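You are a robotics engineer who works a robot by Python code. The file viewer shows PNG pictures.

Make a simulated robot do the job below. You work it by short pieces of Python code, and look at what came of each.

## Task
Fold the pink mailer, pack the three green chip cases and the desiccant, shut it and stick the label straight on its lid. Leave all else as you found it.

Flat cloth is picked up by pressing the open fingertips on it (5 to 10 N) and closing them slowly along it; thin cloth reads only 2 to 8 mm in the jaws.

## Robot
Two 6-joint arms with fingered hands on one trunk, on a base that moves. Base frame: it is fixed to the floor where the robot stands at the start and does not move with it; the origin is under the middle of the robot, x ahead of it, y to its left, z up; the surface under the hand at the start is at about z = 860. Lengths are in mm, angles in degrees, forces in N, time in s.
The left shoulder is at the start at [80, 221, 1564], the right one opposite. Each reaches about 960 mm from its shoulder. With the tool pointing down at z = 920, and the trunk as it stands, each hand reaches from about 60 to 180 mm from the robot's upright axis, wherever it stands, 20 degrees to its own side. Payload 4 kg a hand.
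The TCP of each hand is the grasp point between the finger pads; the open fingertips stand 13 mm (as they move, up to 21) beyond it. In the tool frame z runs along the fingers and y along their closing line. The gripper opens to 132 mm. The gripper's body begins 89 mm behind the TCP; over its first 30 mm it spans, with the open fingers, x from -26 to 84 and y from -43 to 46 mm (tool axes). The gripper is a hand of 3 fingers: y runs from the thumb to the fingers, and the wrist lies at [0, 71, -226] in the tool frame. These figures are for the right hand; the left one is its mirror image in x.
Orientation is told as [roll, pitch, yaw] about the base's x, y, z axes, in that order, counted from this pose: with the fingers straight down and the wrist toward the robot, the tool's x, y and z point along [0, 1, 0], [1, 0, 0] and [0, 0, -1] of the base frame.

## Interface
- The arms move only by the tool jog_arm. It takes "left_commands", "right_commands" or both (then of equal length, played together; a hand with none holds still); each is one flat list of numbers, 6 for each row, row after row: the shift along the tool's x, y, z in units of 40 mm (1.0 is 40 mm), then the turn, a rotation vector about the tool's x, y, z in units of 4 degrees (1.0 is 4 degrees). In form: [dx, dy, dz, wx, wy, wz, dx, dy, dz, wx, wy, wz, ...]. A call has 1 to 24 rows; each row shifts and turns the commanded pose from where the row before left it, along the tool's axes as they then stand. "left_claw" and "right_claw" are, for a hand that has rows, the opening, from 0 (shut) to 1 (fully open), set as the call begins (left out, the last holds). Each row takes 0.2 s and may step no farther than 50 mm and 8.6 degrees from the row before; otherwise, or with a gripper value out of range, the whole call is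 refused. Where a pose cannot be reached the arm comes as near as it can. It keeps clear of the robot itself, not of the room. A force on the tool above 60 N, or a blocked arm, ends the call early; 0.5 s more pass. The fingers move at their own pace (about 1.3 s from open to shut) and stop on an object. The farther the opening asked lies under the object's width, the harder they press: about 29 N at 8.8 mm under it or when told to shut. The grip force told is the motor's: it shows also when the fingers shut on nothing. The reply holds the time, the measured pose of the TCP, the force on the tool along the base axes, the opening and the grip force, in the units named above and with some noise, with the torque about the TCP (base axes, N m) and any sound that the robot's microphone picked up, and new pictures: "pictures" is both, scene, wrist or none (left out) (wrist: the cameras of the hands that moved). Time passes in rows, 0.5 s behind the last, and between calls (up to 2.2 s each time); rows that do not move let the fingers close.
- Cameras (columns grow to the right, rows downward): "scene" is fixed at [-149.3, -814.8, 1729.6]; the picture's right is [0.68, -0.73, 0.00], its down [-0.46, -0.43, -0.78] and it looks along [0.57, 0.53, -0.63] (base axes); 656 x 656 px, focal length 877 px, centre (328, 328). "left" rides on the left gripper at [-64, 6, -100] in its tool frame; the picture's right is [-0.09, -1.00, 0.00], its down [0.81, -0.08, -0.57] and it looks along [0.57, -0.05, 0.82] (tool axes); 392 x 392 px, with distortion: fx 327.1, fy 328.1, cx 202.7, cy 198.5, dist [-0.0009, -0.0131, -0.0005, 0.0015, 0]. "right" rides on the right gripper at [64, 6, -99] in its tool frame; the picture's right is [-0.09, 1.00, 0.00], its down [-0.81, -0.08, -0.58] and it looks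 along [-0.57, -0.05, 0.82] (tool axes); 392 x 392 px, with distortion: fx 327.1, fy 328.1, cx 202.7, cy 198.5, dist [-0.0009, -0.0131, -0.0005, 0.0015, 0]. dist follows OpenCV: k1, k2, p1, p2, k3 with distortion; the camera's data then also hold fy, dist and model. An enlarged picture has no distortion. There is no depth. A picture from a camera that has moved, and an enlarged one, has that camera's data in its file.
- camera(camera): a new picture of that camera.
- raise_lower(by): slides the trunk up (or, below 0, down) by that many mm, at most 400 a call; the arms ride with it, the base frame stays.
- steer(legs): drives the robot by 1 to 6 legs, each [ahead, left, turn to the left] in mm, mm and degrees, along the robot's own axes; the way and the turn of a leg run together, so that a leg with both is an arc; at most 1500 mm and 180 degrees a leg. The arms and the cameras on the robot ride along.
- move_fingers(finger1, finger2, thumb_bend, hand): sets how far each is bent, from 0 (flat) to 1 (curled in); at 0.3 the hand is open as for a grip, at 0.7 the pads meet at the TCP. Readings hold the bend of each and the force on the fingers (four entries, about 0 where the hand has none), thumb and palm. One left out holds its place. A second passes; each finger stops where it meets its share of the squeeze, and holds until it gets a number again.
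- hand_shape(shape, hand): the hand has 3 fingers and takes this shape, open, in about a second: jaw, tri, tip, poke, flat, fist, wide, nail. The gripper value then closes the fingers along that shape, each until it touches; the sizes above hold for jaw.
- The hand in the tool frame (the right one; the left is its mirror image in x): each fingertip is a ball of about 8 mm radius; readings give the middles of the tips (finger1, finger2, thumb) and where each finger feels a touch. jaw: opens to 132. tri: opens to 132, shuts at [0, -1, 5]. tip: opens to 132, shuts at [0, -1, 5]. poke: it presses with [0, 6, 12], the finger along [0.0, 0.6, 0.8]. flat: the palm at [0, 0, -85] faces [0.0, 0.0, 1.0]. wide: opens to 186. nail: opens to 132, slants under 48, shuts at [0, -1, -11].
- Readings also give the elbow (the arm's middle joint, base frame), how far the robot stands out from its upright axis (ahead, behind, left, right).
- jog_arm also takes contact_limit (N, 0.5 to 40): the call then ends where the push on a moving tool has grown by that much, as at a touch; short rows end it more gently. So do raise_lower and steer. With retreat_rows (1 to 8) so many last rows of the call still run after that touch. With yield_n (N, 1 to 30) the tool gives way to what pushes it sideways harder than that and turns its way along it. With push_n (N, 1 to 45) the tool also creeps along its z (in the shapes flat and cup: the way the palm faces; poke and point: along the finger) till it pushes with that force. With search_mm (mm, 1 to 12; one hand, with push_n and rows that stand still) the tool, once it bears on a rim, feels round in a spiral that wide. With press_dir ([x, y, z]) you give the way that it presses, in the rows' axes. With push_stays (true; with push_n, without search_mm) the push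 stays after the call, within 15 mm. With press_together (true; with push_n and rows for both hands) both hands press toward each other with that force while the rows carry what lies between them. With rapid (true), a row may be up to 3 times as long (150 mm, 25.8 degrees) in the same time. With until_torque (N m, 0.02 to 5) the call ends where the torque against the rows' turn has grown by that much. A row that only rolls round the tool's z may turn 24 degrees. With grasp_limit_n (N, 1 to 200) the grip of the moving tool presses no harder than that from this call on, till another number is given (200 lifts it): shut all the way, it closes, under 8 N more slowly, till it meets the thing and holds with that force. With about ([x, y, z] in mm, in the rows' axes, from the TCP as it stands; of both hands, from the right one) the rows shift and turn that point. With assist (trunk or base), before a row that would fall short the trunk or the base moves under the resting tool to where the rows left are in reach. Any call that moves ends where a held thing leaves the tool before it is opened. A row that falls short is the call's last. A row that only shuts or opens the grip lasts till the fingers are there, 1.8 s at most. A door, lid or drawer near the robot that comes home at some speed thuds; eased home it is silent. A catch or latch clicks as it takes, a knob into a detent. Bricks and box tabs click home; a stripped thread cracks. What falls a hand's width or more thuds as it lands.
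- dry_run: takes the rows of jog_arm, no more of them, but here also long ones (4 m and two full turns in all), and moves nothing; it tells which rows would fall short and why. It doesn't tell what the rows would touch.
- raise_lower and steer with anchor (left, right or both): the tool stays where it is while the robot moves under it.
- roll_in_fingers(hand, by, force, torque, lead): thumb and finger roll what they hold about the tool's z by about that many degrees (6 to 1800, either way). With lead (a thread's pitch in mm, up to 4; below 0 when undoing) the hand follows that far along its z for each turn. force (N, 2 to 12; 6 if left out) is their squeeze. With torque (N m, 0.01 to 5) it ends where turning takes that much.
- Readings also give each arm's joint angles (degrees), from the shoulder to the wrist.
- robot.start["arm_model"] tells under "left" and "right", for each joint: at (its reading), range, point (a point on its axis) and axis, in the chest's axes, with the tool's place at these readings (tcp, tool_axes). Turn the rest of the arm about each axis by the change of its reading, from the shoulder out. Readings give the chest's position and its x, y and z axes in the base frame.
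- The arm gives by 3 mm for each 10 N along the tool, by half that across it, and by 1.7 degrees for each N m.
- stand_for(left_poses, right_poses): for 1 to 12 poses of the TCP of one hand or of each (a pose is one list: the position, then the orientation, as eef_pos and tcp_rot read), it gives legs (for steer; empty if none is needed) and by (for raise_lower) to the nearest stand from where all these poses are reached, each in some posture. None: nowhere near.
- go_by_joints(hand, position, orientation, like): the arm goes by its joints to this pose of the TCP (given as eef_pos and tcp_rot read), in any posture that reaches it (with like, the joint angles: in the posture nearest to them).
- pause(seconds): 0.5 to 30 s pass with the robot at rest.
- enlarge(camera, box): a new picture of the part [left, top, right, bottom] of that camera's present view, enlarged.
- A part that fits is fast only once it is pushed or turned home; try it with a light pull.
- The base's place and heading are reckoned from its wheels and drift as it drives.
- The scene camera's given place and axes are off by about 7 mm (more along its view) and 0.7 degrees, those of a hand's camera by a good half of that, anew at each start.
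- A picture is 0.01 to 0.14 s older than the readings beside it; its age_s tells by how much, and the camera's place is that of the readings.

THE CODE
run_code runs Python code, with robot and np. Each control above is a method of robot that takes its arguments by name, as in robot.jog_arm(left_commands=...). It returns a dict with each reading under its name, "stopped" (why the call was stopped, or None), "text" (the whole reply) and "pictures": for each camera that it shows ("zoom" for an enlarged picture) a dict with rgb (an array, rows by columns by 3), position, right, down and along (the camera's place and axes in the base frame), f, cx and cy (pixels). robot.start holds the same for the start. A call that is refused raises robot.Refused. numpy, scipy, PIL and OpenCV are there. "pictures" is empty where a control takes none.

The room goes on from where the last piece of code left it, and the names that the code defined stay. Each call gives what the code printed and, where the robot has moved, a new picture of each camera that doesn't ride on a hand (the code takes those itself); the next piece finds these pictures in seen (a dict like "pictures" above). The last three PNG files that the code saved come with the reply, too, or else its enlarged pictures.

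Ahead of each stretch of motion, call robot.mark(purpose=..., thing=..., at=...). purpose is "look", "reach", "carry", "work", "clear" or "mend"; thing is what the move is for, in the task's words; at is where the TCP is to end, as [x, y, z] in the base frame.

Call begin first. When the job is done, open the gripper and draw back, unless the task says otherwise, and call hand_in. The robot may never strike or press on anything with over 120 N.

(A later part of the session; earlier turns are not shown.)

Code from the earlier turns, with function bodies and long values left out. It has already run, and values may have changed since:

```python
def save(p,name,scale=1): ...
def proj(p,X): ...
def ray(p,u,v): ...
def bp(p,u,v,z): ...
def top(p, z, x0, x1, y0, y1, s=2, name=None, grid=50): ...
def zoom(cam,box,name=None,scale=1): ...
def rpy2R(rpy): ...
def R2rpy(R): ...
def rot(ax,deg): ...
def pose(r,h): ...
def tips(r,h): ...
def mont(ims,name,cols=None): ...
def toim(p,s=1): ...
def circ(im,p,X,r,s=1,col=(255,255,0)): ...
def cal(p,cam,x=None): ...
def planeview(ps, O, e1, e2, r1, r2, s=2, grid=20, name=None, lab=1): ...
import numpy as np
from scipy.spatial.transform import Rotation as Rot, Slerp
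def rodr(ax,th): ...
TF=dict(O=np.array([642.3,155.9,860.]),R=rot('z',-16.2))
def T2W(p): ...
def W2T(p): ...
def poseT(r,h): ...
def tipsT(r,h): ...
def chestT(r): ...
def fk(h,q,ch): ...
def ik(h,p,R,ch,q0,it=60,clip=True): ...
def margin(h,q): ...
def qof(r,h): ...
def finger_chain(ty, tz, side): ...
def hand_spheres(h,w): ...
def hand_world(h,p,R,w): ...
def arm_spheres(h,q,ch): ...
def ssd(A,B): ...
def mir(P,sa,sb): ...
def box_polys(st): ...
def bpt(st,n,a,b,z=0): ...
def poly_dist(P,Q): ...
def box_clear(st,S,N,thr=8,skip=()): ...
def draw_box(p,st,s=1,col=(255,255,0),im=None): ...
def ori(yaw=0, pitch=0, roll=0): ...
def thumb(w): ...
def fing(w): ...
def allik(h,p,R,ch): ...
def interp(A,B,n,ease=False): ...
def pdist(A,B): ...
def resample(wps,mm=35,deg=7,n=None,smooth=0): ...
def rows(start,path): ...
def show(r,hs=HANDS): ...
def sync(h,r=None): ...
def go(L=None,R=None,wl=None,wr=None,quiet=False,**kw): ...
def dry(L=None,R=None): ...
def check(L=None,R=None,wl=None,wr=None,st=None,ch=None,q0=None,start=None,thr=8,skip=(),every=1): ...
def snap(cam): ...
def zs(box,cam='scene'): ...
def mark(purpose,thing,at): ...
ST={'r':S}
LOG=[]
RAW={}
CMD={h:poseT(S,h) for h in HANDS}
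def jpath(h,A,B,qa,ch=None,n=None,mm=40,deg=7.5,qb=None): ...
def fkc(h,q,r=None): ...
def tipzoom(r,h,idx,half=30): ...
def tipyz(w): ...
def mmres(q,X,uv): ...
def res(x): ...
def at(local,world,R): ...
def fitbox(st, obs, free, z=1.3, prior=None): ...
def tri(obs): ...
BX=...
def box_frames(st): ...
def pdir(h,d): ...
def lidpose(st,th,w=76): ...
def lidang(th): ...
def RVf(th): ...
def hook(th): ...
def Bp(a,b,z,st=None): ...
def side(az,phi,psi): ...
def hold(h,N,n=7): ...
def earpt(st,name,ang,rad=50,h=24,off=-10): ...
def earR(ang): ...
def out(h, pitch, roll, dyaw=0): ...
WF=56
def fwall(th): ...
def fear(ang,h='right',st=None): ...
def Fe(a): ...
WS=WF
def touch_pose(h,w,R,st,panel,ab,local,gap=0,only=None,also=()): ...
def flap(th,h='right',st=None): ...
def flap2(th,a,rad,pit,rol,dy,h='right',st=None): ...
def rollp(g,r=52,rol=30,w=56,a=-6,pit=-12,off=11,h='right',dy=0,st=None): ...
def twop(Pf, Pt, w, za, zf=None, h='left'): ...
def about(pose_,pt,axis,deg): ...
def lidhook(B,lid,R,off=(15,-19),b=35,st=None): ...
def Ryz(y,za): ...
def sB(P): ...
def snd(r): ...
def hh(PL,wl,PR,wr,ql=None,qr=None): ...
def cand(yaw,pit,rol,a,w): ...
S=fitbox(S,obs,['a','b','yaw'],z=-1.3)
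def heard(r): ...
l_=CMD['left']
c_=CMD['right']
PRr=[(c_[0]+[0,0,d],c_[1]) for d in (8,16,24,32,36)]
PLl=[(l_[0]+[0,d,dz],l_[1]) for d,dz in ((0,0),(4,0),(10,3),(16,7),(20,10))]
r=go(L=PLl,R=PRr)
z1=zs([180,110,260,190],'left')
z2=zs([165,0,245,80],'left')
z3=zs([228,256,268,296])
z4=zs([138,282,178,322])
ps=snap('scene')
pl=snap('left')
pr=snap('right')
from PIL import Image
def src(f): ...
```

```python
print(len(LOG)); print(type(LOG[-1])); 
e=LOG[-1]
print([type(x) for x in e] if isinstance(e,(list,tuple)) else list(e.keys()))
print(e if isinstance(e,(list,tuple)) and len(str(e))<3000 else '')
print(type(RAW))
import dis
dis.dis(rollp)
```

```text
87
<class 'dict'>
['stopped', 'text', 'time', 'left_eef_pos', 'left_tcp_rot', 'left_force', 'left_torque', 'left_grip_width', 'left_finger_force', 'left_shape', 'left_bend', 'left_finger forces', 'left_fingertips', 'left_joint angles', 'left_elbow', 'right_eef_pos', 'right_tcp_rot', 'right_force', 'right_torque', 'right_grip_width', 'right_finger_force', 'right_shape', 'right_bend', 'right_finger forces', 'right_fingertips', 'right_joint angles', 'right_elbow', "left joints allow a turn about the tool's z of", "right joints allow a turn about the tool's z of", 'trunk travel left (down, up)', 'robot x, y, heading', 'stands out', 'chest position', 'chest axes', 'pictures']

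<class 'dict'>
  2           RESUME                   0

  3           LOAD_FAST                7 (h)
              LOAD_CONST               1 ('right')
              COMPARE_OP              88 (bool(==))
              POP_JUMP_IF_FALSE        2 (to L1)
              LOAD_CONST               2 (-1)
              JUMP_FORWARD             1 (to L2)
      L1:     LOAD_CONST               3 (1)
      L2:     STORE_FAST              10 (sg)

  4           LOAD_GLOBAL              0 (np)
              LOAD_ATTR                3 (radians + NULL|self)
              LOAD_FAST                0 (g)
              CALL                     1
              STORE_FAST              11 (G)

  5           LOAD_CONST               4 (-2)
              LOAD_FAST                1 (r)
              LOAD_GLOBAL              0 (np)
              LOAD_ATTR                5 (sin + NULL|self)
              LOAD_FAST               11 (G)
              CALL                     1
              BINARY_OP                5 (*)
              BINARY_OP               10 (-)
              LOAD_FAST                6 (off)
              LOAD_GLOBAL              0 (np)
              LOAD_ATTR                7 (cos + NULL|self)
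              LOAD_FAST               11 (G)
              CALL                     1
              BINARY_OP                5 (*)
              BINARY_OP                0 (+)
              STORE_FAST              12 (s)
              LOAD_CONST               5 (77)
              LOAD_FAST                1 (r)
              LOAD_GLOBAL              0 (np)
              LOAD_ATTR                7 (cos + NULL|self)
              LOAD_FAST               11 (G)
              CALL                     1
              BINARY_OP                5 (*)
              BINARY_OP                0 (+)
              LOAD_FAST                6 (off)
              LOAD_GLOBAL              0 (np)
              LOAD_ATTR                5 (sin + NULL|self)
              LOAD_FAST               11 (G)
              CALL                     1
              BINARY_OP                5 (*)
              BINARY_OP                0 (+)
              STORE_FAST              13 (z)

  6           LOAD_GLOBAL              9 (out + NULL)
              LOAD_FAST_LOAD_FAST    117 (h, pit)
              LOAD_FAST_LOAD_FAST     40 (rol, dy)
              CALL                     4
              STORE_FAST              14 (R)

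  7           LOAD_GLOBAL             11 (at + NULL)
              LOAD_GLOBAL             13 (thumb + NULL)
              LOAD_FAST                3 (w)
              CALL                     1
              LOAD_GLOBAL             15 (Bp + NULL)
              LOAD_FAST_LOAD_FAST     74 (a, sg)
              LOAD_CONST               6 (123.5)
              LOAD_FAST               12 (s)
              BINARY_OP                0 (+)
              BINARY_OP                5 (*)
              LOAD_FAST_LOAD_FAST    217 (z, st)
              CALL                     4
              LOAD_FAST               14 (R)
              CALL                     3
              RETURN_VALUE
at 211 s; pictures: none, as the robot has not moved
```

```python
def rpyT(R):
    return np.round(R2rpy(R),0)
for i,e in enumerate(LOG):
    s=f"{i:2d} t{e['time']:6.1f} "
    for h in ('left','right'):
        p,R=poseT(e,h)
        f=np.array(e[h+'_force']); 
        s+=f"| {h[0]} {np.round(p).astype(int)} rpy{rpyT(R).astype(int)} w{e[h+'_grip_width']:.0f} F{np.round(TF[0].T@f if False else f,0).astype(int)} g{e[h+'_finger_force']:.0f} "
    if e['stopped']: s+=' STOP'
    print(s)
print(TF)
```

```text
5] w132 F[0 0 0] g0 
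24 t  76.3 | l [-80  18  20] rpy[-55  -4  90] w132 F[1 0 0] g0 | r [ -50 -221  100] rpy[-85 -36 165] w132 F[-1  0  0] g0 
25 t  78.2 | l [-77  16  17] rpy[-56  -3  90] w131 F[ 0  2 19] g0 | r [ -52 -223  104] rpy[-85 -36 165] w132 F[0 0 0] g0 
26 t  81.7 | l [-78  17  17] rpy[-55  -3  90] w132 F[-3  2 21] g0 | r [ -18 -104  131] rpy[ -1 -78  86] w131 F[ 2 -2 -2] g0 
27 t  84.1 | l [-77  16  17] rpy[-55  -3  90] w132 F[-3  3 21] g0 | r [  24 -104  119] rpy[ 66 -57  21] w131 F[ 6 -3 -5] g0 
28 t  87.5 | l [-78  16  17] rpy[-56  -3  90] w131 F[-2  2 20] g0 | r [ -55 -107  112] rpy[-78 -55 159] w132 F[0 1 2] g0 
29 t  90.2 | l [-78  16  17] rpy[-56  -3  90] w132 F[-2  2 21] g0 | r [-98 -86  92] rpy[-48 -59 111] w132 F[ 0 -1  0] g0 
30 t  91.3 | l [-78  16  17] rpy[-56  -3  90] w131 F[-1  2 20] g0 | r [-72 -62  93] rpy[-41 -61  93] w132 F[ 0 -1  0] g0 
31 t  93.0 | l [-77  16  17] rpy[-56  -3  90] w131 F[-2  1 20] g0 | r [ -96 -137  102] rpy[-49 -60 114] w132 F[0 0 0] g0 
32 t  97.3 | l [-85  52  24] rpy[-12  -1  90] w131 F[0 0 0] g0 | r [-270  -65   18] rpy[  0 -58  12] w56 F[0 0 0] g0 
33 t  98.7 | l [-84  51  26] rpy[-12  -1  90] w60 F[1 0 0] g0 | r [-232  -66   20] rpy[  0 -58  12] w56 F[0 0 0] g0 
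34 t 100.4 | l [-84  51  19] rpy[-12  -1  90] w69 F[-4  1 27] g0 | r [-236  -65   20] rpy[  0 -58  12] w56 F[ 1  0 -1] g0 
35 t 103.9 | l [-83  51  19] rpy[-12  -1  90] w69 F[-2  0 26] g0 | r [-141  -67   71] rpy[  0 -33   4] w54 F[-5  0  2] g0 
36 t 105.6 | l [-82  53  20] rpy[-12  -2  90] w70 F[-2  0 26] g0 | r [-128  -69   66] rpy[  0 -29   2] w57 F[-4  2  2] g0  STOP
37 t 110.5 | l [-82  52  19] rpy[-12  -1  90] w70 F[-2  0 27] g0 | r [-209 -215   33] rpy[ 23  -2 -73] w56 F[0 0 0] g0 
38 t 113.6 | l [-82  52  19] rpy[-12  -1  90] w70 F[-3  0 28] g0 | r [-163 -129   36] rpy[ -2   9 -90] w56 F[ 0 -1  0] g0 
39 t 117.1 | l [-82  52  19] rpy[-12  -2  90] w70 F[-1  0 26] g0 | r [-220 -222  -48] rpy[ 51  27 -98] w56 F[ 0 -1  0] g0 
40 t 118.2 | l [-82  52  19] rpy[-12  -2  90] w70 F[-1 -1 27] g0 | r [-185 -219  -50] rpy[ 51  28 -98] w56 F[0 1 0] g0 
41 t 120.6 | l [-82  52  19] rpy[-12  -2  90] w70 F[-1  0 25] g0 | r [-173 -251   25] rpy[ 37  25 -97] w56 F[-3  0 -1] g0 
42 t 123.1 | l [-83  51  19] rpy[-12  -2  90] w70 F[-2  0 26] g0 | r [-115 -184  109] rpy[ 12  30 -90] w57 F[ 1 -1  0] g0 
43 t 125.7 | l [-83  51  19] rpy[-12  -2  90] w70 F[-2  0 26] g0 | r [-114 -137  107] rpy[ 12  30 -90] w56 F[ 0 -2  1] g0 
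44 t 127.3 | l [-134    9   26] rpy[-19  12  71] w126 F[ 5  7 21] g0 | r [-114 -135  106] rpy[ 12  30 -90] w57 F[ 1 -2  1] g0 
45 t 128.9 | l [-160   -1   40] rpy[-28  23  61] w99 F[-3 -6 14] g0 | r [-114 -136  107] rpy[ 12  30 -90] w56 F[ 0 -2  1] g0 
46 t 131.6 | l [-187  -20   52] rpy[-37  24  48] w125 F[0 0 0] g0 | r [-114 -137  106] rpy[ 12  30 -90] w56 F[-1 -2  2] g0 
47 t 132.9 | l [-181  -16   46] rpy[-32  20  47] w124 F[-4  0  7] g0 | r [-115 -135  107] rpy[ 12  30 -90] w56 F[ 0 -2  1] g0 
48 t 134.2 | l [-181  -16   46] rpy[-32  20  46] w124 F[-6 -1 10] g4 | r [-115 -136  108] rpy[ 12  30 -90] w56 F[-1 -2  2] g0 
49 t 136.9 | l [-180  -16   47] rpy[-32  19  47] w114 F[-4 -2  8] g5 | r [-115 -170  114] rpy[ 12  30 -90] w57 F[ 0  0 -1] g0 
50 t 138.1 | l [-173  -20   46] rpy[-33  19  54] w110 F[-4 -3 12] g6 | r [-113 -173  114] rpy[ 12  30 -90] w56 F[1 0 0] g0 
51 t 141.2 | l [144 -33 261] rpy[-35  21  60] w123 F[-1  0  0] g0 | r [-114 -170  114] rpy[ 12  30 -90] w57 F[ 1 -1  0] g0 
52 t 143.5 | l [-22 -40 316] rpy[-35  21  61] w123 F[0 0 0] g0 | r [-113 -170  114] rpy[ 12  30 -90] w56 F[0 0 1] g0 
53 t 147.2 | l [-178   -7   57] rpy[-36  21  48] w123 F[0 0 0] g0 | r [-113 -170  114] rpy[ 12  30 -90] w56 F[ 0  1 -1] g0 
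54 t 149.4 | l [-164  -11   46] rpy[-34  19  58] w123 F[-5  2 13] g0 | r [-115 -172  113] rpy[ 12  30 -90] w56 F[0 0 0] g0 
55 t 150.9 | l [-163  -11   45] rpy[-34  19  58] w124 F[-3  2 12] g2 | r [-116 -131  110] rpy[ 12  30 -90] w56 F[ 0 -3  1] g0 
56 t 153.2 | l [-161  -11   46] rpy[-34  19  59] w123 F[-3  2 11] g0 | r [-116 -105   76] rpy[ 12  30 -90] w57 F[ 0 -1  2] g0 
57 t 155.1 | l [-161  -11   46] rpy[-34  19  58] w123 F[-3  1 11] g0 | r [-116 -107   47] rpy[ 12  27 -90] w55 F[-1  0  4] g0 
58 t 156.9 | l [-161  -11   46] rpy[-34  19  58] w123 F[-3  2 11] g1 | r [-116 -122   29] rpy[ 12   3 -90] w35 F[1 2 2] g0 
59 t 158.4 | l [-161  -11   46] rpy[-34  19  59] w123 F[-3  4 13] g1 | r [-116 -125   28] rpy[ 12   2 -90] w14 F[  1 -10   0] g24 
60 t 159.7 | l [-161   -8   46] rpy[-34  19  59] w123 F[-4  3 13] g1 | r [-115 -127   28] rpy[ 12   2 -90] w14 F[ 3  1 -1] g29 
61 t 161.3 | l [-161  -11   45] rpy[-34  19  59] w123 F[ 0  2 10] g1 | r [-114 -128   23] rpy[ 12   3 -90] w16 F[-2 -4 26] g29 
62 t 162.8 | l [-161  -11   45] rpy[-34  19  58] w123 F[1 2 9] g1 | r [-115 -127   24] rpy[ 12  -4 -90] w17 F[-3 -6 34] g29 
63 t 164.6 | l [-161  -10   45] rpy[-34  19  59] w123 F[-2  3 10] g1 | r [-116 -128   23] rpy[ 12   6 -90] w16 F[ 1 -1 11] g29 
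64 t 169.4 | l [-161  -11   45] rpy[-34  19  58] w123 F[ 0  2 10] g1 | r [-115 -128   22] rpy[ 13   6 -90] w17 F[-3 -5 28] g29 
65 t 170.5 | l [-165  -12   65] rpy[-34  20  59] w124 F[0 0 0] g0 | r [-115 -128   22] rpy[ 13   6 -90] w18 F[-4 -4 30] g29  STOP
66 t 172.4 | l [-148  -66   23] rpy[-21  40  70] w11 F[ 2  5 12] g6 | r [-115 -128   22] rpy[ 13   6 -90] w18 F[-5 -5 30] g29 
67 t 173.4 | l [-149  -80   27] rpy[-21  40  70] w8 F[0 2 6] g0 | r [-115 -128   22] rpy[ 13   6 -90] w18 F[-4 -5 30] g29 
68 t 175.8 | l [-148  -95   28] rpy[-21  41  70] w8 F[ 2 17  7] g0 | r [-115 -128   22] rpy[ 13   6 -90] w18 F[-5 -9 29] g29 
69 t 178.1 | l [-147  -94   29] rpy[-21  40  71] w7 F[ 6 20  2] g0 | r [-114 -130   20] rpy[ 13   6 -90] w17 F[ -6 -14  28] g29  STOP
70 t 180.2 | l [-146  -69   31] rpy[-21  40  70] w9 F[0 1 0] g0 | r [-114 -129   20] rpy[ 13   6 -90] w17 F[-4 -6 29] g29 
71 t 181.6 | l [-146  -69   31] rpy[-21  40  70] w9 F[-1  1  0] g0 | r [-114 -127   21] rpy[ 13  -9 -90] w18 F[-6 -6 40] g29 
72 t 183.7 | l [-165  -79  105] rpy[-20   1  90] w50 F[0 1 1] g0 | r [-114 -130   15] rpy[  5  13 -90] w17 F[-1 -6 24] g29 
73 t 186.2 | l [-164  -85   85] rpy[-21   4  90] w43 F[ -4 -10  26] g0 | r [-114 -129   16] rpy[  5  13 -90] w16 F[ 0 -5 21] g29 
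74 t 187.9 | l [-165  -85   86] rpy[-21   4  90] w49 F[-6 -2 34] g0 | r [-118 -129   12] rpy[  5  12 -90] w13 F[ 2 -2  6] g7 
75 t 190.1 | l [-162  -72   91] rpy[-20   1  90] w50 F[0 1 0] g0 | r [-116 -130   12] rpy[  5  12 -90] w13 F[-1 -1  8] g7 
76 t 192.6 | l [-162  -73   70] rpy[-20   1  90] w50 F[0 4 3] g0 | r [-115 -128   13] rpy[  5  13 -90] w13 F[-2 -1 11] g8 
77 t 194.7 | l [-146  -78   31] rpy[-21  41  70] w9 F[0 0 1] g0 | r [-115 -129   11] rpy[  5  12 -90] w13 F[0 0 9] g6 
78 t 196.1 | l [-142  -92   28] rpy[-21  41  70] w8 F[2 4 2] g0 | r [-115 -129   11] rpy[  5  12 -90] w13 F[-1 -2 10] g7 
79 t 197.2 | l [-143  -93   24] rpy[-21  41  70] w8 F[ 1  9 10] g0 | r [-115 -129   11] rpy[  5  12 -90] w13 F[ 0 -3  8] g7 
80 t 199.9 | l [-142  -93   23] rpy[-21  41  71] w8 F[ 0  6 11] g0 | r [-112 -138   98] rpy[  6   9 -87] w30 F[0 0 1] g0 
81 t 201.8 | l [-142  -93   24] rpy[-21  41  71] w8 F[ 2  5 11] g0 | r [-111 -140   84] rpy[  6  10 -87] w32 F[-2 -1 16] g0 
82 t 203.8 | l [-143  -93   25] rpy[-22  41  70] w10 F[ 3  4 12] g0 | r [-111 -138   83] rpy[  7  12 -87] w31 F[-6  0 40] g0 
83 t 205.8 | l [-144  -88   28] rpy[-21  41  70] w10 F[ 1 -1 11] g0 | r [-110 -140   80] rpy[  7  12 -87] w31 F[-6  0 42] g0 
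84 t 207.3 | l [-144  -88   28] rpy[-22  41  70] w8 F[ 0 -1  9] g0 | r [-110 -140   79] rpy[  8  13 -86] w32 F[-9  1 50] g0 
85 t 208.9 | l [-145  -96   30] rpy[-22  41  70] w9 F[ 2  8 10] g0 | r [-110 -140   79] rpy[  8  12 -86] w30 F[-8  0 52] g0 
86 t 211.4 | l [-141  -78   36] rpy[-21  41  70] w8 F[-1  1  0] g0 | r [-109 -141   91] rpy[  7  10 -87] w31 F[0 0 1] g0 
{'O': array([640.05, 157.15, 860.  ]), 'R': array([[ 0.96,  0.28,  0.  ],
       [-0.28,  0.96,  0.  ],
       [ 0.  ,  0.  ,  1.  ]])}
at 211 s; pictures: none, as the robot has not moved
```

```python
std=set(l.split(':')[0] for l in LOG[-1]['text'].split('\n'))
for i,e in enumerate(LOG):
    ex=[l for l in e['text'].split('\n') if l.split(':')[0] not in std]
    ex=[l for l in ex if 'touch' not in l.split(':')[0] and 'mean' not in l.split(':')[0]]
    if ex: print(i,[x[:150] for x in ex])
z1=zs([130,60,330,260],'left'); z2=zs([60,190,260,390],'left')
mont([z1,z2],'z.png')
```

```text
2 ["stopped in row 7 (left hand): the force on the tool changed by as much as was asked; the commanded pose now lies on the row's line, as far along as th"]
12 ['left_still pressing with: 16']
13 ['left_still pressing with: 16']
14 ['left_still pressing with: 16']
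15 ['left_still pressing with: 16']
16 ['left_still pressing with: 16']
19 ['right_still pressing with: 16']
20 ['right_still pressing with: 16']
21 ['right_still pressing with: 16']
22 ['right_still pressing with: 16']
25 ['left_still pressing with: 20']
26 ['left_still pressing with: 20']
27 ['left_still pressing with: 20']
28 ['left_still pressing with: 20']
29 ['left_still pressing with: 20']
30 ['left_still pressing with: 20']
31 ['left_still pressing with: 20']
34 ['left_still pressing with: 26']
35 ['left_still pressing with: 26']
36 ['left_still pressing with: 26', "stopped in row 6 (right hand): the force on the tool changed by as much as was asked; the commanded pose now lies on the row's line, as far along as t"]
37 ['left_still pressing with: 26']
38 ['left_still pressing with: 26']
39 ['left_still pressing with: 26']
40 ['left_still pressing with: 26']
41 ['left_still pressing with: 26']
42 ['left_still pressing with: 26']
43 ['left_still pressing with: 26']
44 ['left_still pressing with: 13']
45 ['left_still pressing with: 8']
64 ['right_still pressing with: 30']
65 ['right_still pressing with: 30', 'stopped in row 2 (left hand): the held thing left the tool; the commanded pose is now the measured one']
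66 ['right_still pressing with: 30']
67 ['right_still pressing with: 30']
68 ['right_still pressing with: 30']
69 ['right_still pressing with: 30', "stopped in row 7 (left hand): the force on the tool changed by as much as was asked; the commanded pose now lies on the row's line, as far along as th"]
70 ['right_still pressing with: 30']
71 ['right_still pressing with: 36']
at 211 s; pictures: z.png
```

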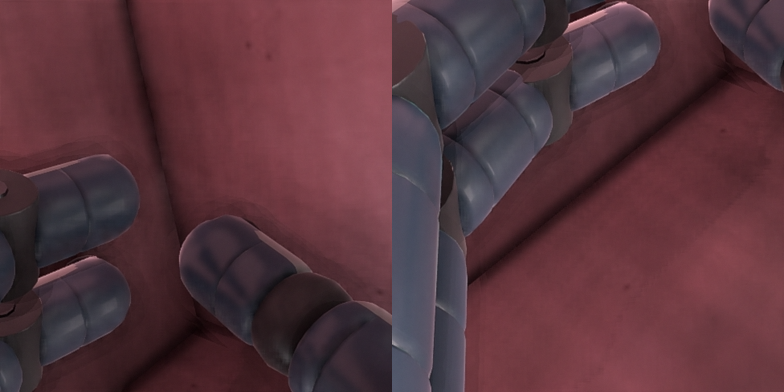

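```python
r=robot.camera(camera='right'); print({k:v for k,v in r.items() if k!='pictures'})
r=robot.enlarge(camera='right',box=[100,100,300,300]); print({k:v for k,v in r.items() if k!='pictures'})
print(type(robot), [m for m in dir(robot) if not m.startswith('__')])
print(RAW.keys())
print(LOG[83]['text'])
```

```text
{'stopped': None, 'text': 'taken', 'taken': ''}
{'stopped': None, 'text': '1.96 times; it has an f, cx and cy of its own', '1.96 times; it has an f, cx and cy of its own': ''}
<class '__main__.Robot'> ['Refused', '_answer', '_n', 'start']
dict_keys(['left', 'right', 'scene'])
time: 205.8
left_eef_pos: [477.4, 111.9, 888.2]
left_tcp_rot: [-21.5, 40.8, 54.4]
left_force: [0.6, -0.6, 11.1]
left_mean force: [0.64, 0.92, 10.66]
left_torque: [0.1, 0.04, -0.01]
left_grip_width: 9.5
left_finger_force: 0.1
left_shape: jaw
left_bend: [0.68, 0.66, 0.66]
left_finger forces: [0.0, 11.9, 0.0, 0.0, 1.0, 0.0]
left_fingertips: [[-12.4, 11.5, 4.5], [11.5, 13.8, 5.6], [0.3, -17.3, 4.8]]
left_touch: [-, [15.9, 19.8, 11.5], [-4.4, -19.6, 16.6]]
left_joint angles: [3.8, -5.7, 0.0, 70.2, 80.8, -93.0, 47.7]
left_elbow: [241.7, 379.5, 1179.7]
right_eef_pos: [495.7, 53.3, 939.7]
right_tcp_rot: [7.4, 12.2, -102.6]
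right_force: [-5.8, -0.5, 42.3]
right_mean force: [-5.93, -1.92, 44.02]
right_torque: [1.13, -0.28, 0.18]
right_grip_width: 30.9
right_finger_force: 0.0
right_shape: jaw
right_bend: [0.61, 0.61, 0.61]
right_finger forces: [0.0, 0.0, 0.0, 0.1, 47.6, 0.0]
right_fingertips: [[11.8, 23.1, 5.1], [-12.5, 22.1, 5.7], [0.4, -25.4, 4.2]]
right_touch: [-, -, [-0.7, -26.0, 11.9]]
right_joint angles: [-14.9, -7.5, 0.0, 97.3, 51.2, -75.5, 92.1]
right_elbow: [101.4, -45.0, 1182.1]
left joints allow a turn about the tool's z of: [230.0, -100.0]
right joints allow a turn about the tool's z of: [60.0, -80.0]
trunk travel left (down, up): [-811.0, 29.0]
robot x, y, heading: [100.6, 188.1, -16.4]
stands out: [493.0, 290.0, 297.0, 309.0]
chest position: [96.0, 188.6, 1559.3]
chest axes: [[0.9597, -0.281, 0.003], [0.281, 0.9597, 0.0004], [-0.003, 0.0005, 1.0]]
at 211 s; pictures: 485_zoom.png
```

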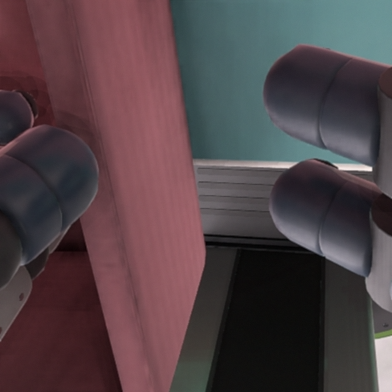

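```python
S.update(dict(B=87.5,F=90,sR=90,iR=90))
z1=zs([100,230,270,400]); z2=zs([50,70,290,310])
print(z1['rgb'].shape)
mont([draw_box(z1,S,1),z1],'z1.png'); mont([draw_box(z2,S,1),z2],'z2.png')
```

```text
(656, 656, 3)
at 211 s; pictures: z1.png, z2.png
```

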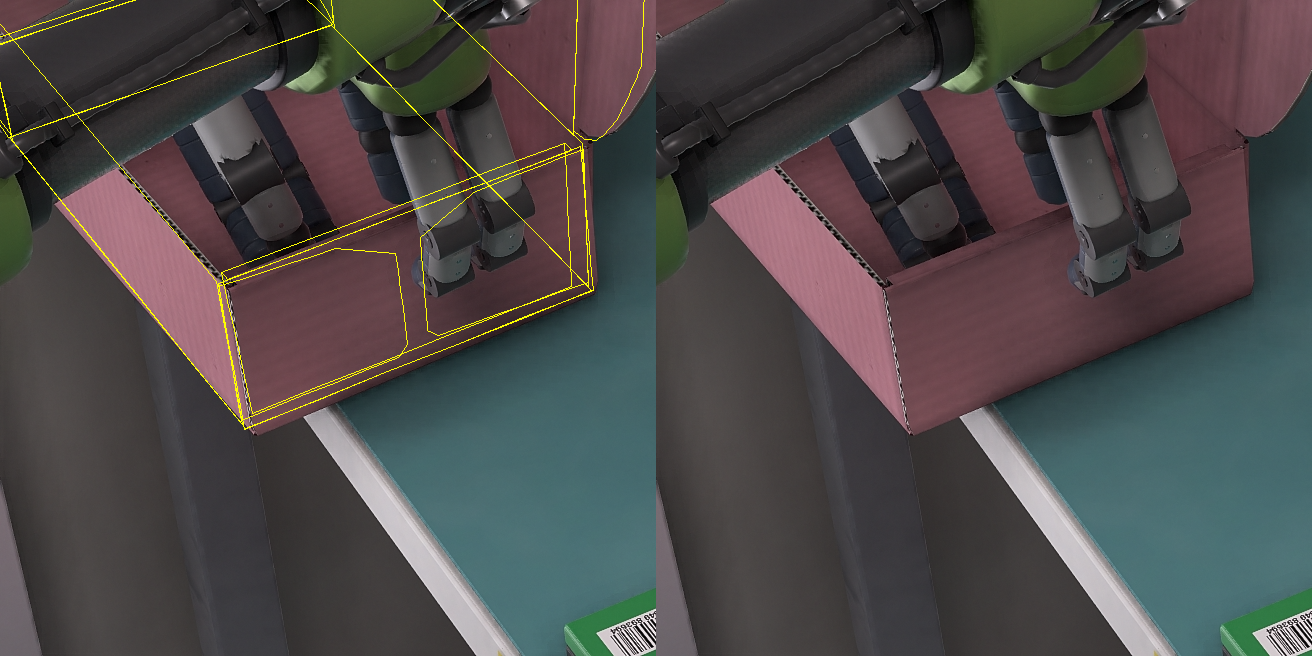

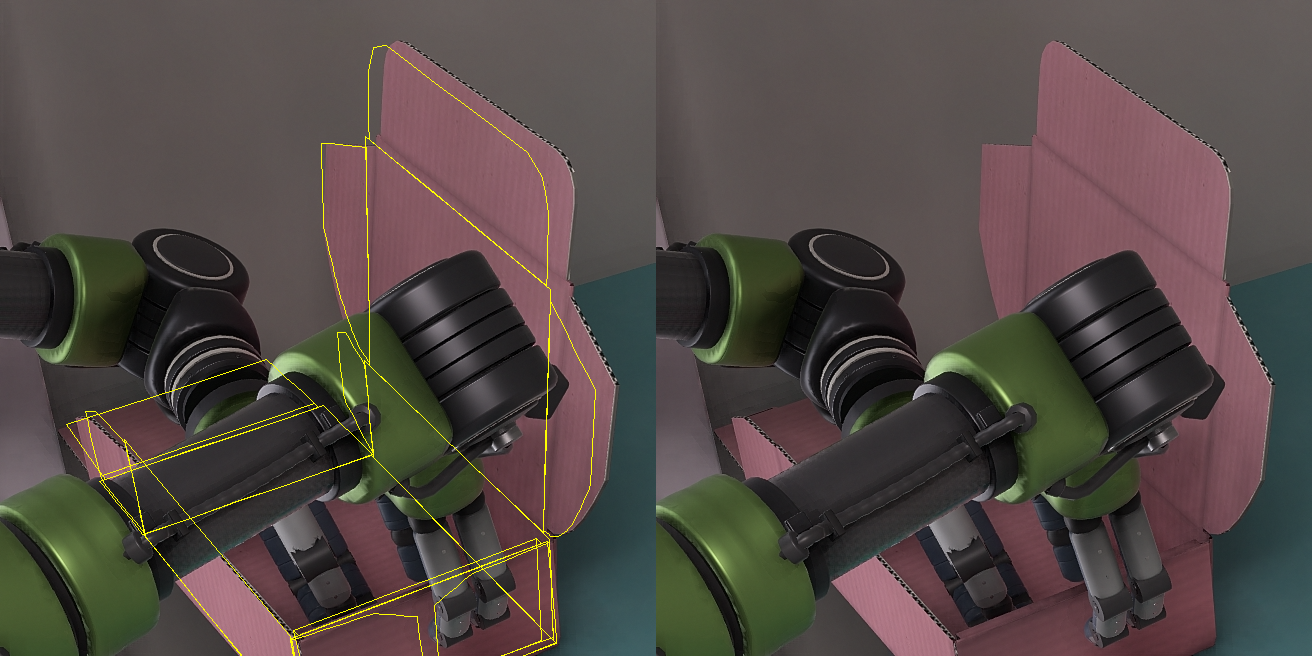

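```python
obs=[(z1,1,'oR',(-80.5,-123.5),(255,433)),(z1,1,'oR',(-80.5,-197.3),(231,289)),(z1,1,'oR',(80.5,-197.3),(590,146)),(z1,1,'oR',(80.5,-123.5),(596,291)),
(z2,1,'wL',(278.5,177),(326,144)),(z2,1,'wR',(278.5,-177),(615,384)),(z2,1,'wR',(300.5,-113),(571,285)),(z2,1,'iL',(-73.7,276),(60,428)),(z2,1,'lid',(307.5,113),(377,137))]
S_=fitbox(S,obs,['a','b','yaw','lid','wR','wL'],z=0)
print(S_)
mont([draw_box(z1,S_,1),draw_box(z2,S_,1)],'z1.png')
```

```text
{'a': -116.1, 'b': 4.7, 'yaw': 4.1, 'lid': -7.8, 'wR': 7.5, 'wL': 1.3} res [ 0.2 -0.1 -0.3 -0.8 -1.  -0.1  1.6 -0.9 -0.  -0.2  0.1  0.7 -0.3  6.7 -0.1  1.7  0.5 -0.7]
{'a': -116.11889566908081, 'b': 4.74808961610848, 'yaw': 4.113644634590353, 'B': 87.5, 'lid': -7.817351207284715, 'wR': 7.5152190482911125, 'eBR': 90, 'eBL': -10.93559947343595, 'F': 90, 'eFR': 90, 'oR': 90, 'sR': 90, 'iR': 90, 'wL': 1.3473151055388375}
at 211 s; pictures: z1.png
```

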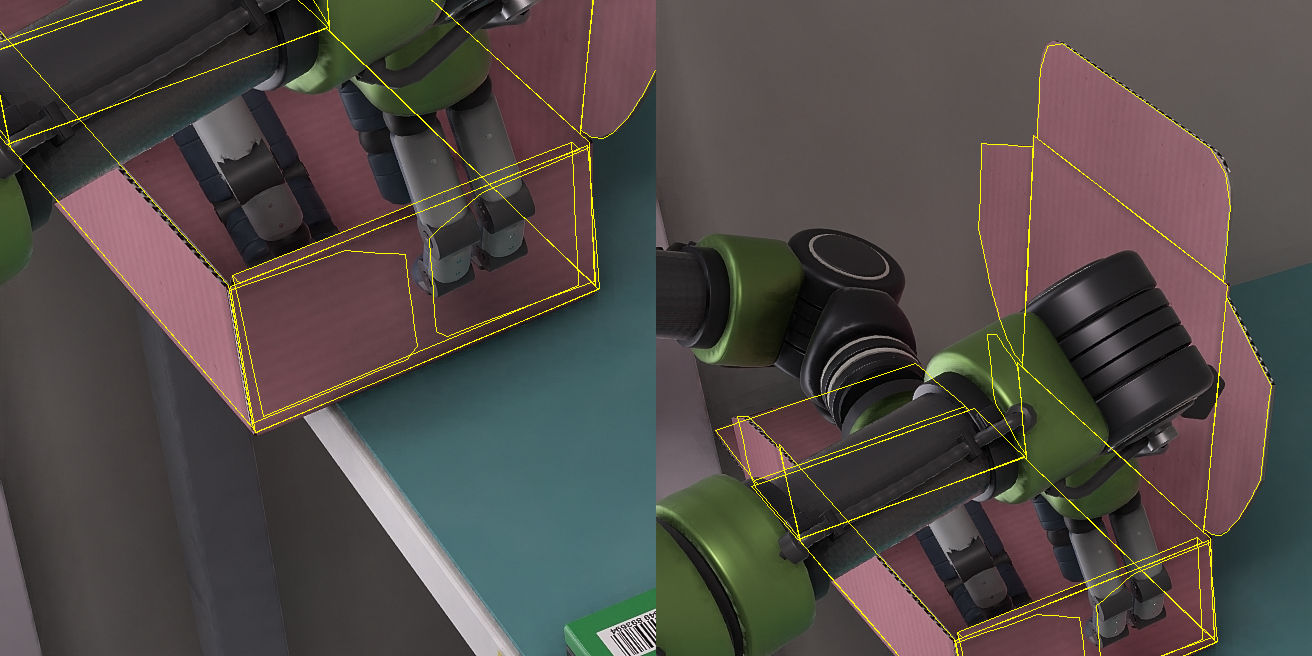

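```python
S=S_; BX.update({k:S[k] for k in ('a','b','yaw')}); BS=dict(S)
sync('left'); sync('right')
SN=dict(S,a=-105,b=-128,yaw=6,eFL=0)
print(WF,WS,thumb(56),fing(56))
A,N=hand_spheres('left',30); print(np.unique(N)); 
for n in np.unique(N): print(n,np.round(A[np.array(N)==n],0).tolist())
```

```text
56 56 [  0.  -36.7   4. ] [ 0. 36.  5.]
['cam' 'f1' 'f1tip' 'f2' 'f2tip' 'palm' 'th' 'thtip' 'wrist']
cam [[-69.0, 6.0, -106.0, 20.0], [-45.0, 6.0, -118.0, 14.0]]
f1 [[-12.0, 33.0, -90.0, 11.0], [-12.0, 35.0, -83.0, 11.0], [-12.0, 38.0, -77.0, 11.0], [-12.0, 40.0, -70.0, 11.0], [-12.0, 42.0, -64.0, 11.0], [-12.0, 45.0, -57.0, 11.0], [-12.0, 47.0, -50.0, 11.0], [-12.0, 49.0, -44.0, 10.0], [-12.0, 47.0, -38.0, 10.0], [-12.0, 44.0, -31.0, 10.0], [-12.0, 42.0, -25.0, 10.0], [-12.0, 39.0, -19.0, 10.0], [-12.0, 37.0, -13.0, 9.0], [-12.0, 33.0, -8.0, 9.0], [-12.0, 30.0, -4.0, 9.0], [-12.0, 26.0, 1.0, 9.0]]
f1tip [[-12.0, 23.0, 5.0, 8.0]]
f2 [[12.0, 33.0, -90.0, 11.0], [12.0, 35.0, -83.0, 11.0], [12.0, 38.0, -77.0, 11.0], [12.0, 40.0, -70.0, 11.0], [12.0, 42.0, -64.0, 11.0], [12.0, 45.0, -57.0, 11.0], [12.0, 47.0, -50.0, 11.0], [12.0, 49.0, -44.0, 10.0], [12.0, 47.0, -38.0, 10.0], [12.0, 44.0, -31.0, 10.0], [12.0, 42.0, -25.0, 10.0], [12.0, 39.0, -19.0, 10.0], [12.0, 37.0, -13.0, 9.0], [12.0, 33.0, -8.0, 9.0], [12.0, 30.0, -4.0, 9.0], [12.0, 26.0, 1.0, 9.0]]
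f2tip [[12.0, 23.0, 5.0, 8.0]]
palm [[0.0, -18.0, -113.0, 28.0], [0.0, 0.0, -113.0, 28.0], [0.0, 20.0, -113.0, 28.0], [0.0, 5.0, -135.0, 28.0], [-16.0, 36.0, -97.0, 14.0], [16.0, 36.0, -97.0, 14.0]]
th [[0.0, -33.0, -90.0, 11.0], [0.0, -36.0, -83.0, 11.0], [0.0, -38.0, -77.0, 11.0], [0.0, -41.0, -70.0, 11.0], [0.0, -43.0, -64.0, 11.0], [0.0, -46.0, -57.0, 11.0], [0.0, -48.0, -51.0, 11.0], [0.0, -51.0, -44.0, 10.0], [0.0, -48.0, -38.0, 10.0], [0.0, -46.0, -32.0, 10.0], [0.0, -43.0, -26.0, 10.0], [0.0, -40.0, -20.0, 10.0], [0.0, -38.0, -14.0, 9.0], [0.0, -34.0, -9.0, 9.0], [0.0, -31.0, -5.0, 9.0], [0.0, -27.0, -0.0, 9.0]]
thtip [[0.0, -24.0, 4.0, 8.0]]
wrist [[0.0, 12.0, -155.0, 37.0], [0.0, 28.0, -175.0, 38.0], [0.0, 48.0, -198.0, 42.0], [0.0, 71.0, -226.0, 55.0]]
at 211 s; pictures: none, as the robot has not moved
```

```python
def bear(ang,st,w=40,rad=54,h=48,pit=-32,rol=12,gap=0):
    R=out('left',pit,rol,st['yaw'])
    return touch_pose('left',w,R,dict(st,eBL=ang),'eBL',(80+h,120.5+rad),thumb(w),gap=gap,only='th')
def fearL(ang,st,w=40,rad=54,h=50,gap=0):
    R=out('left',np.interp(ang,[0,90,150],[-24,-10,0]),12,st['yaw'])
    return touch_pose('left',w,R,dict(st,eFL=ang),'eFL',(-80-h,120.5+rad),thumb(w),gap=gap,only='th')
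def toB(p,st):
    q=Rot.from_euler('z',-st['yaw'],degrees=True).apply(np.asarray(p)-[st['a'],st['b'],0]); return np.round(q,1)
def tipB(P,w,st,loc=None): return toB(P[0]+P[1]@(thumb(w) if loc is None else loc),st)
ch_=chestT(ST['r']); print(ch_)
angs=[-11,15,40,65,90,115,140,160]
PB_=[bear(a,SN) for a in angs]
for a,P in zip(angs,PB_): print(a,np.round(P[0]),tipB(P,40,SN))
sol=allik('left',*PB_[0],ch_); print(sol)
```

```text
(array([-525.34, -118.59,  698.2 ]), array([[ 1.,  0.,  0.],
       [-0.,  1.,  0.],
       [-0., -0.,  1.]]))
-11 [-4. 81. 47.] [118.4 168.5  47.8]
15 [-26.  91.  48.] [ 97.6 180.6  48.7]
40 [-54.  88.  49.] [ 69.6 180.5  49.9]
65 [-79.  69.  50.] [ 43.1 164.6  51.1]
90 [-91.  42.  51.] [ 28.1 138.5  51.7]
115 [-88.  12.  51.] [ 27.9 109.   51.7]
140 [-74. -10.  50.] [39.8 85.6 51.2]
160 [-58. -21.  50.] [54.3 73.2 50.6]
[array([ 15.24,  -3.68,  83.17,  58.77, -76.51,  46.61]), array([  15.23,   -3.68,   83.17, -121.23,   76.49, -133.38])]
at 211 s; pictures: none, as the robot has not moved
```

```python
RH_=(Bp(-25,-40,17,SN),out('right',-12,0,SN['yaw']))
print(allik('right',*RH_,ch_))
def chk(L=None,R=None,wl=None,wr=None,st=None,**k):
    q0={}
    for h,P in (('left',L),('right',R)):
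        if P:
            s_=allik(h,*P[0],ch_)
            if s_: q0[h]=min(s_,key=lambda q:np.abs(q-qof(ST['r'],h)).sum())
            else: print('no ik',h); q0[h]=qof(ST['r'],h)
        else: q0[h]=qof(ST['r'],h)
    check(L=L,R=R,wl=wl,wr=wr,st=st,q0=q0,**k)
print('rear'); chk(L=PB_,R=[RH_]*len(PB_),wl=40,wr=60,st=[dict(SN,eBL=a) for a in angs],thr=12,skip=('base',))
angf=[0,25,50,75,100,125,145,160]
PF_=[fearL(a,SN) for a in angf]
print('front'); chk(L=PF_,R=[RH_]*len(PF_),wl=40,wr=60,st=[dict(SN,eBL=90,eFL=a) for a in angf],thr=12,skip=('base',))
FLP=[(0,-62,56,-54,10,0),(15,-62,58,-50,10,0),(36,-62,62,-44,12,0),(60,-46,92,-30,16,0),(75,-25,112,-20,20,0),(88,-6,124,-12,22,0)]
PFl=[flap2(th,a,rad,pit,rol,SN['yaw']+dy,h='left',st=dict(SN,eBL=90,eFL=90)) for th,a,rad,pit,rol,dy in FLP]
for f,P in zip(FLP,PFl): print(f,np.round(P[0]),tipB(P,56,SN))
print('flap'); chk(L=PFl,R=[RH_]*len(PFl),wl=56,wr=60,st=[dict(SN,eBL=90,eFL=90,oL=f[0]) for f in FLP],thr=12,skip=('base',))
```

```text
[array([-19.42, -10.48,  92.64,  38.72, -66.56,  87.93]), array([ -19.42,  -10.49,   92.68, -141.3 ,   66.58,  -92.04])]
rear
 0 | l [-4 81 47] q[ 15  -4  83  59 -77  47] l{eBL: (th, 0.1), wL: (th, -3.7)} | r [-126 -170   17] q[-19 -10  93  39 -67  88] tab2 r{sR: (f1, 11.8), iR: (f2, 10.2)} 
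 1 | l [-26  91  48] q[ 18  -7  86  59 -79  45] wall20 l{eBL: (th, 0.3)} | r [-126 -170   17] q[-19 -10  93  39 -67  88] tab2 r{sR: (f1, 11.8), iR: (f2, 10.2)} 
 2 | l [-54  88  49] q[ 19 -11  90  58 -80  45] l{eBL: (th, 0.4)} | r [-126 -170   17] q[-19 -10  93  39 -67  88] tab2 r{sR: (f1, 11.8), iR: (f2, 10.2)} 
 3 | l [-79  69  50] q[ 17 -15  94  59 -78  46] l{eBL: (th, 0.3)} | r [-126 -170   17] q[-19 -10  93  39 -67  88] tab2 r{sR: (f1, 11.8), iR: (f2, 10.2)} 
 4 | l [-91  42  51] q[ 12 -18  97  59 -73  48] l{eBL: (th, 0.2)} | r [-126 -170   17] q[-19 -10  93  39 -67  88] tab2 r{sR: (f1, 11.8), iR: (f2, 10.2)} 
 5 | l [-88  12  51] q[  5 -18  97  59 -67  51] l{eBL: (th, 0.2)} | r [-126 -170   17] q[-19 -10  93  39 -67  88] tab2 r{sR: (f1, 11.8), iR: (f2, 10.2)} 
 6 | l [-74 -10  50] q[  0 -16  95  59 -63  55] l{eBL: (thtip, 0.3)} | r [-126 -170   17] q[-19 -10  93  39 -67  88] tab2 r{sR: (f1, 11.8), iR: (f2, 10.2)} 
 7 | l [-58 -21  50] q[ -2 -14  93  59 -62  56] l{B: (f1tip, -0.7), eBL: (f1tip, -0.7)} | r [-126 -170   17] q[-19 -10  93  39 -67  88] tab2 r{sR: (f1, 11.8), iR: (f2, 10.2)} 
front
 0 | l [-212   65   50] q[ 27 -30 107  54 -89  44] l{eFL: (thtip, 0.3)} | r [-126 -170   17] q[-19 -10  93  39 -67  88] tab2 r{sR: (f1, 11.8), iR: (f2, 10.2)} 
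 1 | l [-188   67   50] q[ 23 -25 105  53 -90  51] l{eFL: (thtip, 0.3)} | r [-126 -170   17] q[-19 -10  93  39 -67  88] tab2 r{sR: (f1, 11.8), iR: (f2, 10.2)} 
 2 | l [-167   60   50] q[ 18 -20 102  52 -91  58] l{eFL: (th, 0.3)} | r [-126 -170   17] q[-19 -10  93  39 -67  88] tab2 r{sR: (f1, 11.8), iR: (f2, 10.2)} 
 3 | l [-151   48   50] q[ 14 -17 100  52 -91  64] l{eFL: (th, 0.0)} | r [-126 -170   17] q[-19 -10  93  39 -67  88] tab2 r{sR: (f1, 11.8), iR: (f2, 10.2)} 
 4 | l [-140   28   50] q[  9 -13  98  52 -91  71] l{eFL: (th, 0.0)} | r [-126 -170   17] q[-19 -10  93  39 -67  88] tab2 r{sR: (f1, 11.8), iR: (f2, 10.2)} 
 5 | l [-138    2   50] q[  3 -11  96  52 -90  77] l{eFL: (th, 0.3)} | r [-126 -170   17] q[-19 -10  93  39 -67  88] tab2 r{sR: (f1, 11.8), iR: (f2, 10.2)} 
 6 | l [-147  -18   49] q[  0 -10  95  52 -90  81] l{eFL: (th, 0.3)} | r [-126 -170   17] q[-19 -10  93  39 -67  88] tab2 r{sR: (f1, 11.8), iR: (f2, 10.2)} 
 7 | l [-158  -30   49] q[ -3 -12  96  52 -88  83] l{eFL: (th, 0.0)} | r [-126 -170   17] q[-19 -10  93  39 -67  88] tab2 r{sR: (f1, 11.8), iR: (f2, 10.2)} 
(0, -62, 56, -54, 10, 0) [-186.   81.  -27.] [-62.  179.5 -25.6]
(15, -62, 58, -50, 10, 0) [-187.   89.  -15.] [-62.  187.7 -14. ]
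(36, -62, 62, -44, 12, 0) [-187.   95.    8.] [-62.  193.9   9.9]
(60, -46, 92, -30, 16, 0) [-171.  106.   56.] [-46.  203.7  61.3]
(75, -25, 112, -20, 20, 0) [-146.   81.   96.] [-25.  176.2 103.2]
(88, -6, 124, -12, 22, 0) [-123.   49.  115.] [ -6.  142.8 124.8]
flap
 0 | l [-186   81  -27] q[ 41 -26  76  71 -77  -9] l{oL: (th, 0.3), iL: (f1, -9.8)} | r [-126 -170   17] q[-19 -10  93  39 -67  88] tab2 r{sR: (f1, 11.8), iR: (f2, 10.2)} 
 1 | l [-187   89  -15] q[ 42 -27  82  67 -79  -1] l{oL: (th, 0.2), iL: (f1, 10.7)} | r [-126 -170   17] q[-19 -10  93  39 -67  88] tab2 r{sR: (f1, 11.8), iR: (f2, 10.2)} 
 2 | l [-187   95    8] q[ 42 -27  90  62 -85  10] l{oL: (th, 0.1), sL: (th, 3.1), iL: (th, 5.6)} | r [-126 -170   17] q[-19 -10  93  39 -67  88] tab2 r{sR: (f1, 11.8), iR: (f2, 10.2)} 
 3 | l [-171  106   56] q[ 37 -23 101  58 -96  36] dq26 wall-9 l{iL: (th, 0.1)} | r [-126 -170   17] q[-19 -10  93  39 -67  88] tab2 r{sR: (f1, 11.8), iR: (f2, 10.2)} 
 4 | l [-146   81   96] q[  27  -18  104   60 -101   57] dq20 wall-0 l{iL: (th, 0.1)} | r [-126 -170   17] q[-19 -10  93  39 -67  88] tab2 r{sR: (f1, 11.8), iR: (f2, 10.2)} 
 5 | l [-123   49  115] q[  19  -12  103   62 -102   70] l{iL: (th, 0.1)} | r [-126 -170   17] q[-19 -10  93  39 -67  88] tab2 r{sR: (f1, 11.8), iR: (f2, 10.2)}
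at 211 s; pictures: none, as the robot has not moved
```

```python
SN=dict(S,a=-105,b=-135,yaw=6,eFL=0)
sync('left'); sync('right')
L0=CMD['left']; R0_=CMD['right']
Lh=(np.array([-88.,62,112]),out('left',-38,14,6))
Lm=interp(L0,Lh,4)
wp=[L0,(np.array([-137.,-42,80]),Lm[0][1]),(np.array([-118.,12,108]),Lm[1][1]),Lh]
PL=resample(wp,mm=26,deg=6,smooth=1)
Rpin=(Bp(0,-120,52,S),out('right',-6,0,S['yaw']))
PRm=resample([R0_,(Bp(0,-123,86,S),out('right',-6,3,S['yaw'])),(Bp(0,-120,72,S),Rpin[1]),Rpin],mm=12,deg=4,smooth=1)
n=len(PL); print(n,len(PRm))
PR=[R0_]*(max(3,n-len(PRm)))+PRm
check(L=PL,R=PR,wl=list(np.linspace(8,40,3))+[40]*20,wr=32,st=S,thr=12)
```

```text
9 5
 0 | l [-140  -64   54] q[  7 -10  81  78 -94  52] | r [-109 -141   91] q[-16  -7 100  48 -77  97] r{oR: (thtip, 6.4), sR: (thtip, 6.2), iR: (thtip, 6.5)} 
 1 | l [-138  -49   72] q[  9 -13  88  76 -94  54] | r [-109 -141   91] q[-16  -7 100  48 -77  97] r{oR: (thtip, 6.4), sR: (thtip, 6.2), iR: (thtip, 6.5)} 
 2 | l [-133  -31   85] q[ 12 -15  93  74 -93  54] | r [-109 -141   91] q[-16  -7 100  48 -77  97] r{oR: (thtip, 6.4), sR: (thtip, 6.2), iR: (thtip, 6.5)} 
 3 | l [-126  -12   96] q[ 14 -15  97  72 -94  54] | r [-109 -141   91] q[-16  -7 100  48 -77  97] r{oR: (thtip, 6.4), sR: (thtip, 6.2), iR: (thtip, 6.5)} 
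 4 | l [-119    8  106] q[ 17 -16 100  70 -94  54] | r [-108 -130   89] q[-20  -6  99  44 -76 100] r{oR: (thtip, 8.7), sR: (thtip, 4.7), iR: (thtip, 4.7)} 
 5 | l [-112   23  109] q[ 18 -17 102  68 -91  53] | r [-107 -119   86] q[-23  -4  98  39 -76 103] r{sR: (thtip, 10.7), iR: (thtip, 10.7)} 
 6 | l [-104   36  110] q[ 18 -19 104  66 -87  51] | r [-107 -116   75] q[-25  -3  96  37 -74 104] r{oR: (f2tip, 11.4), sR: (f1tip, 11.8), iR: (thtip, 11.9)} 
 7 | l [-96  49 111] q[ 18 -20 106  64 -83  49] | r [-108 -115   63] q[-26  -3  94  36 -73 104] r{oR: (f1tip, 10.8)} 
 8 | l [-88  62 112] q[ 18 -21 107  62 -79  47] | r [-108 -115   52] q[-26  -3  92  37 -71 102] r{oR: (f1tip, 10.8)}
at 211 s; pictures: none, as the robot has not moved
```

```python
def G(**k):
    q=k.pop('quiet',False)
    r=go(quiet=q,**k); hd=heard(r)
    if hd: print('HEARD',hd)
    return r
mark('reach','pink mailer (right wall, to slide it)',Rpin[0])
r=G(L=PL,R=PR,wl=40,wr=32)
pl=snap('left'); pr=snap('right')
mont([draw_box(pl,S,2),draw_box(pr,S,2)],'w.png')
```

```text
t 214.5 stopped: None {}
  left p [-90.9  65.2 108. ] rpy [-39.   10.3  85.2] dcmd [-2.9  3.2 -4. ] [-0.  0.  0.] F [ 0.1 -0.7 -0.2] M [-0.02  0.01  0.01] w 39.3 gf 0.2 ff [0.1, 0.0, 0.0, 0.0, 0.1, 0.0] q [ 19. -22. 106.  62. -79.  45.]
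  right p [-110.  -117.1   52.6] rpy [  6.   -0.2 -86.2] dcmd [-2.5 -2.2  0.6] [ 0.2  0.  -0.2] F [-0.8  0.3 -0.8] M [-0.03 -0.02  0.  ] w 33.1 gf 0.0 ff [0.1, 0.1, 0.0, 0.0, 0.1, 0.0] q [-26.  -4.  92.  37. -71. 103.]
  extra {"left joints allow a turn about the tool's z of": [250.0, -90.0], "right joints allow a turn about the tool's z of": [50.0, -80.0]}
at 214 s; pictures: scene, w.png
```

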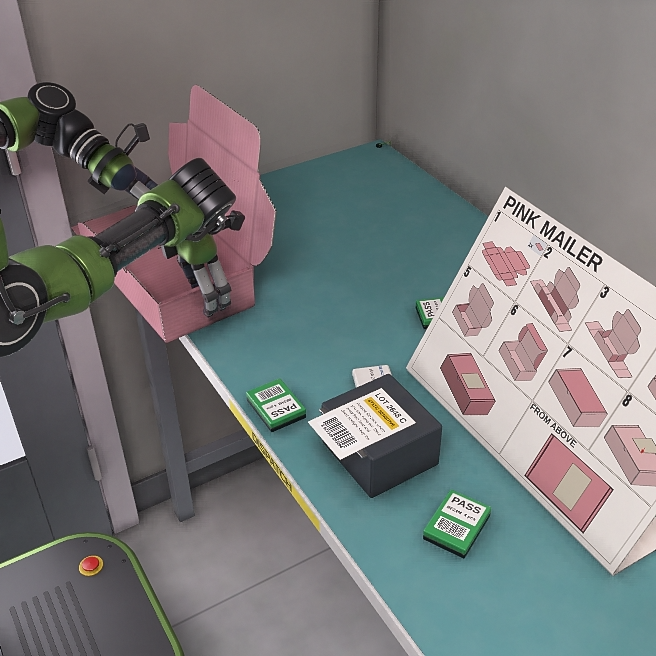

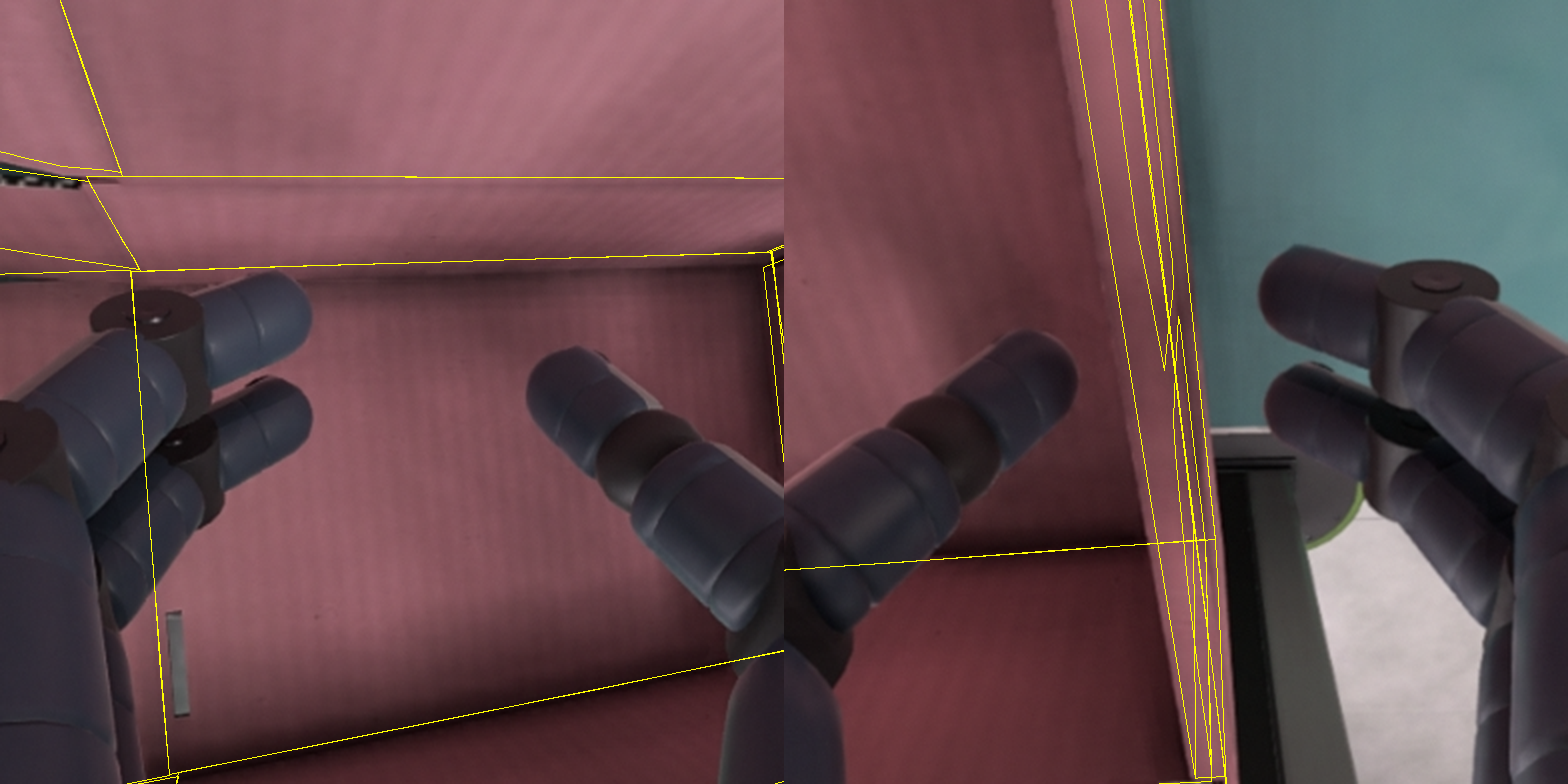

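```python
sync('right')
P0r=CMD['right']
def carry(P,s0,s1,dz=0):
    Rz=Rot.from_euler('z',s1['yaw']-s0['yaw'],degrees=True).as_matrix()
    return (Rz@(P[0]-[s0['a'],s0['b'],0])+[s1['a'],s1['b'],dz],Rz@P[1])
P0c=(P0r[0]+[0,1.5,0],P0r[1])
P1r=carry(P0c,S,SN,1.5)
PR=[P0c]*4+interp((P0c[0]+[0,0,1.5],P0c[1]),P1r,9,ease=True)
mark('carry','pink mailer',P1r[0])
r=G(R=PR,wr=0)
z1=zs([130,150,370,390])
pl=snap('left'); pr=snap('right')
mont([draw_box(pl,SN,2),draw_box(pr,SN,2)],'w.png'); mont([draw_box(z1,SN,1),z1],'z1.png')
```

```text
t 217.5 stopped: None {}
  left p [-91.   64.7 108.2] rpy [-39.   10.3  85.2] dcmd [-3.   2.7 -3.8] [-0.  0.  0.] F [ 0.5 -1.1 -0.4] M [ 0.02 -0.02 -0.03] w 39.3 gf 0.1 ff [0.0, 0.1, 0.0, 0.0, 0.0, 0.0] q [ 19. -22. 107.  62. -79.  46.]
  right p [ -91.2 -253.7   53.4] rpy [  5.8  -0.4 -84.1] dcmd [ 3.7  1.4 -0.7] [-0.2  0.2  0.2] F [ 0.7  1.  -0.7] M [-0.04 -0.    0.01] w 6.8 gf 29.1 ff [12.9, 14.0, 0.1, 0.1, 27.3, 0.0] q [ -3.  -6.  95.  40. -87.  83.]
  extra {'right_touch': [[10.7, 4.9, 4.9], [-11.7, 4.9, 4.8], [0.1, -5.0, 3.0]], "right joints allow a turn about the tool's z of": [70.0, -50.0]}
at 218 s; pictures: scene, w.png, z1.png
```

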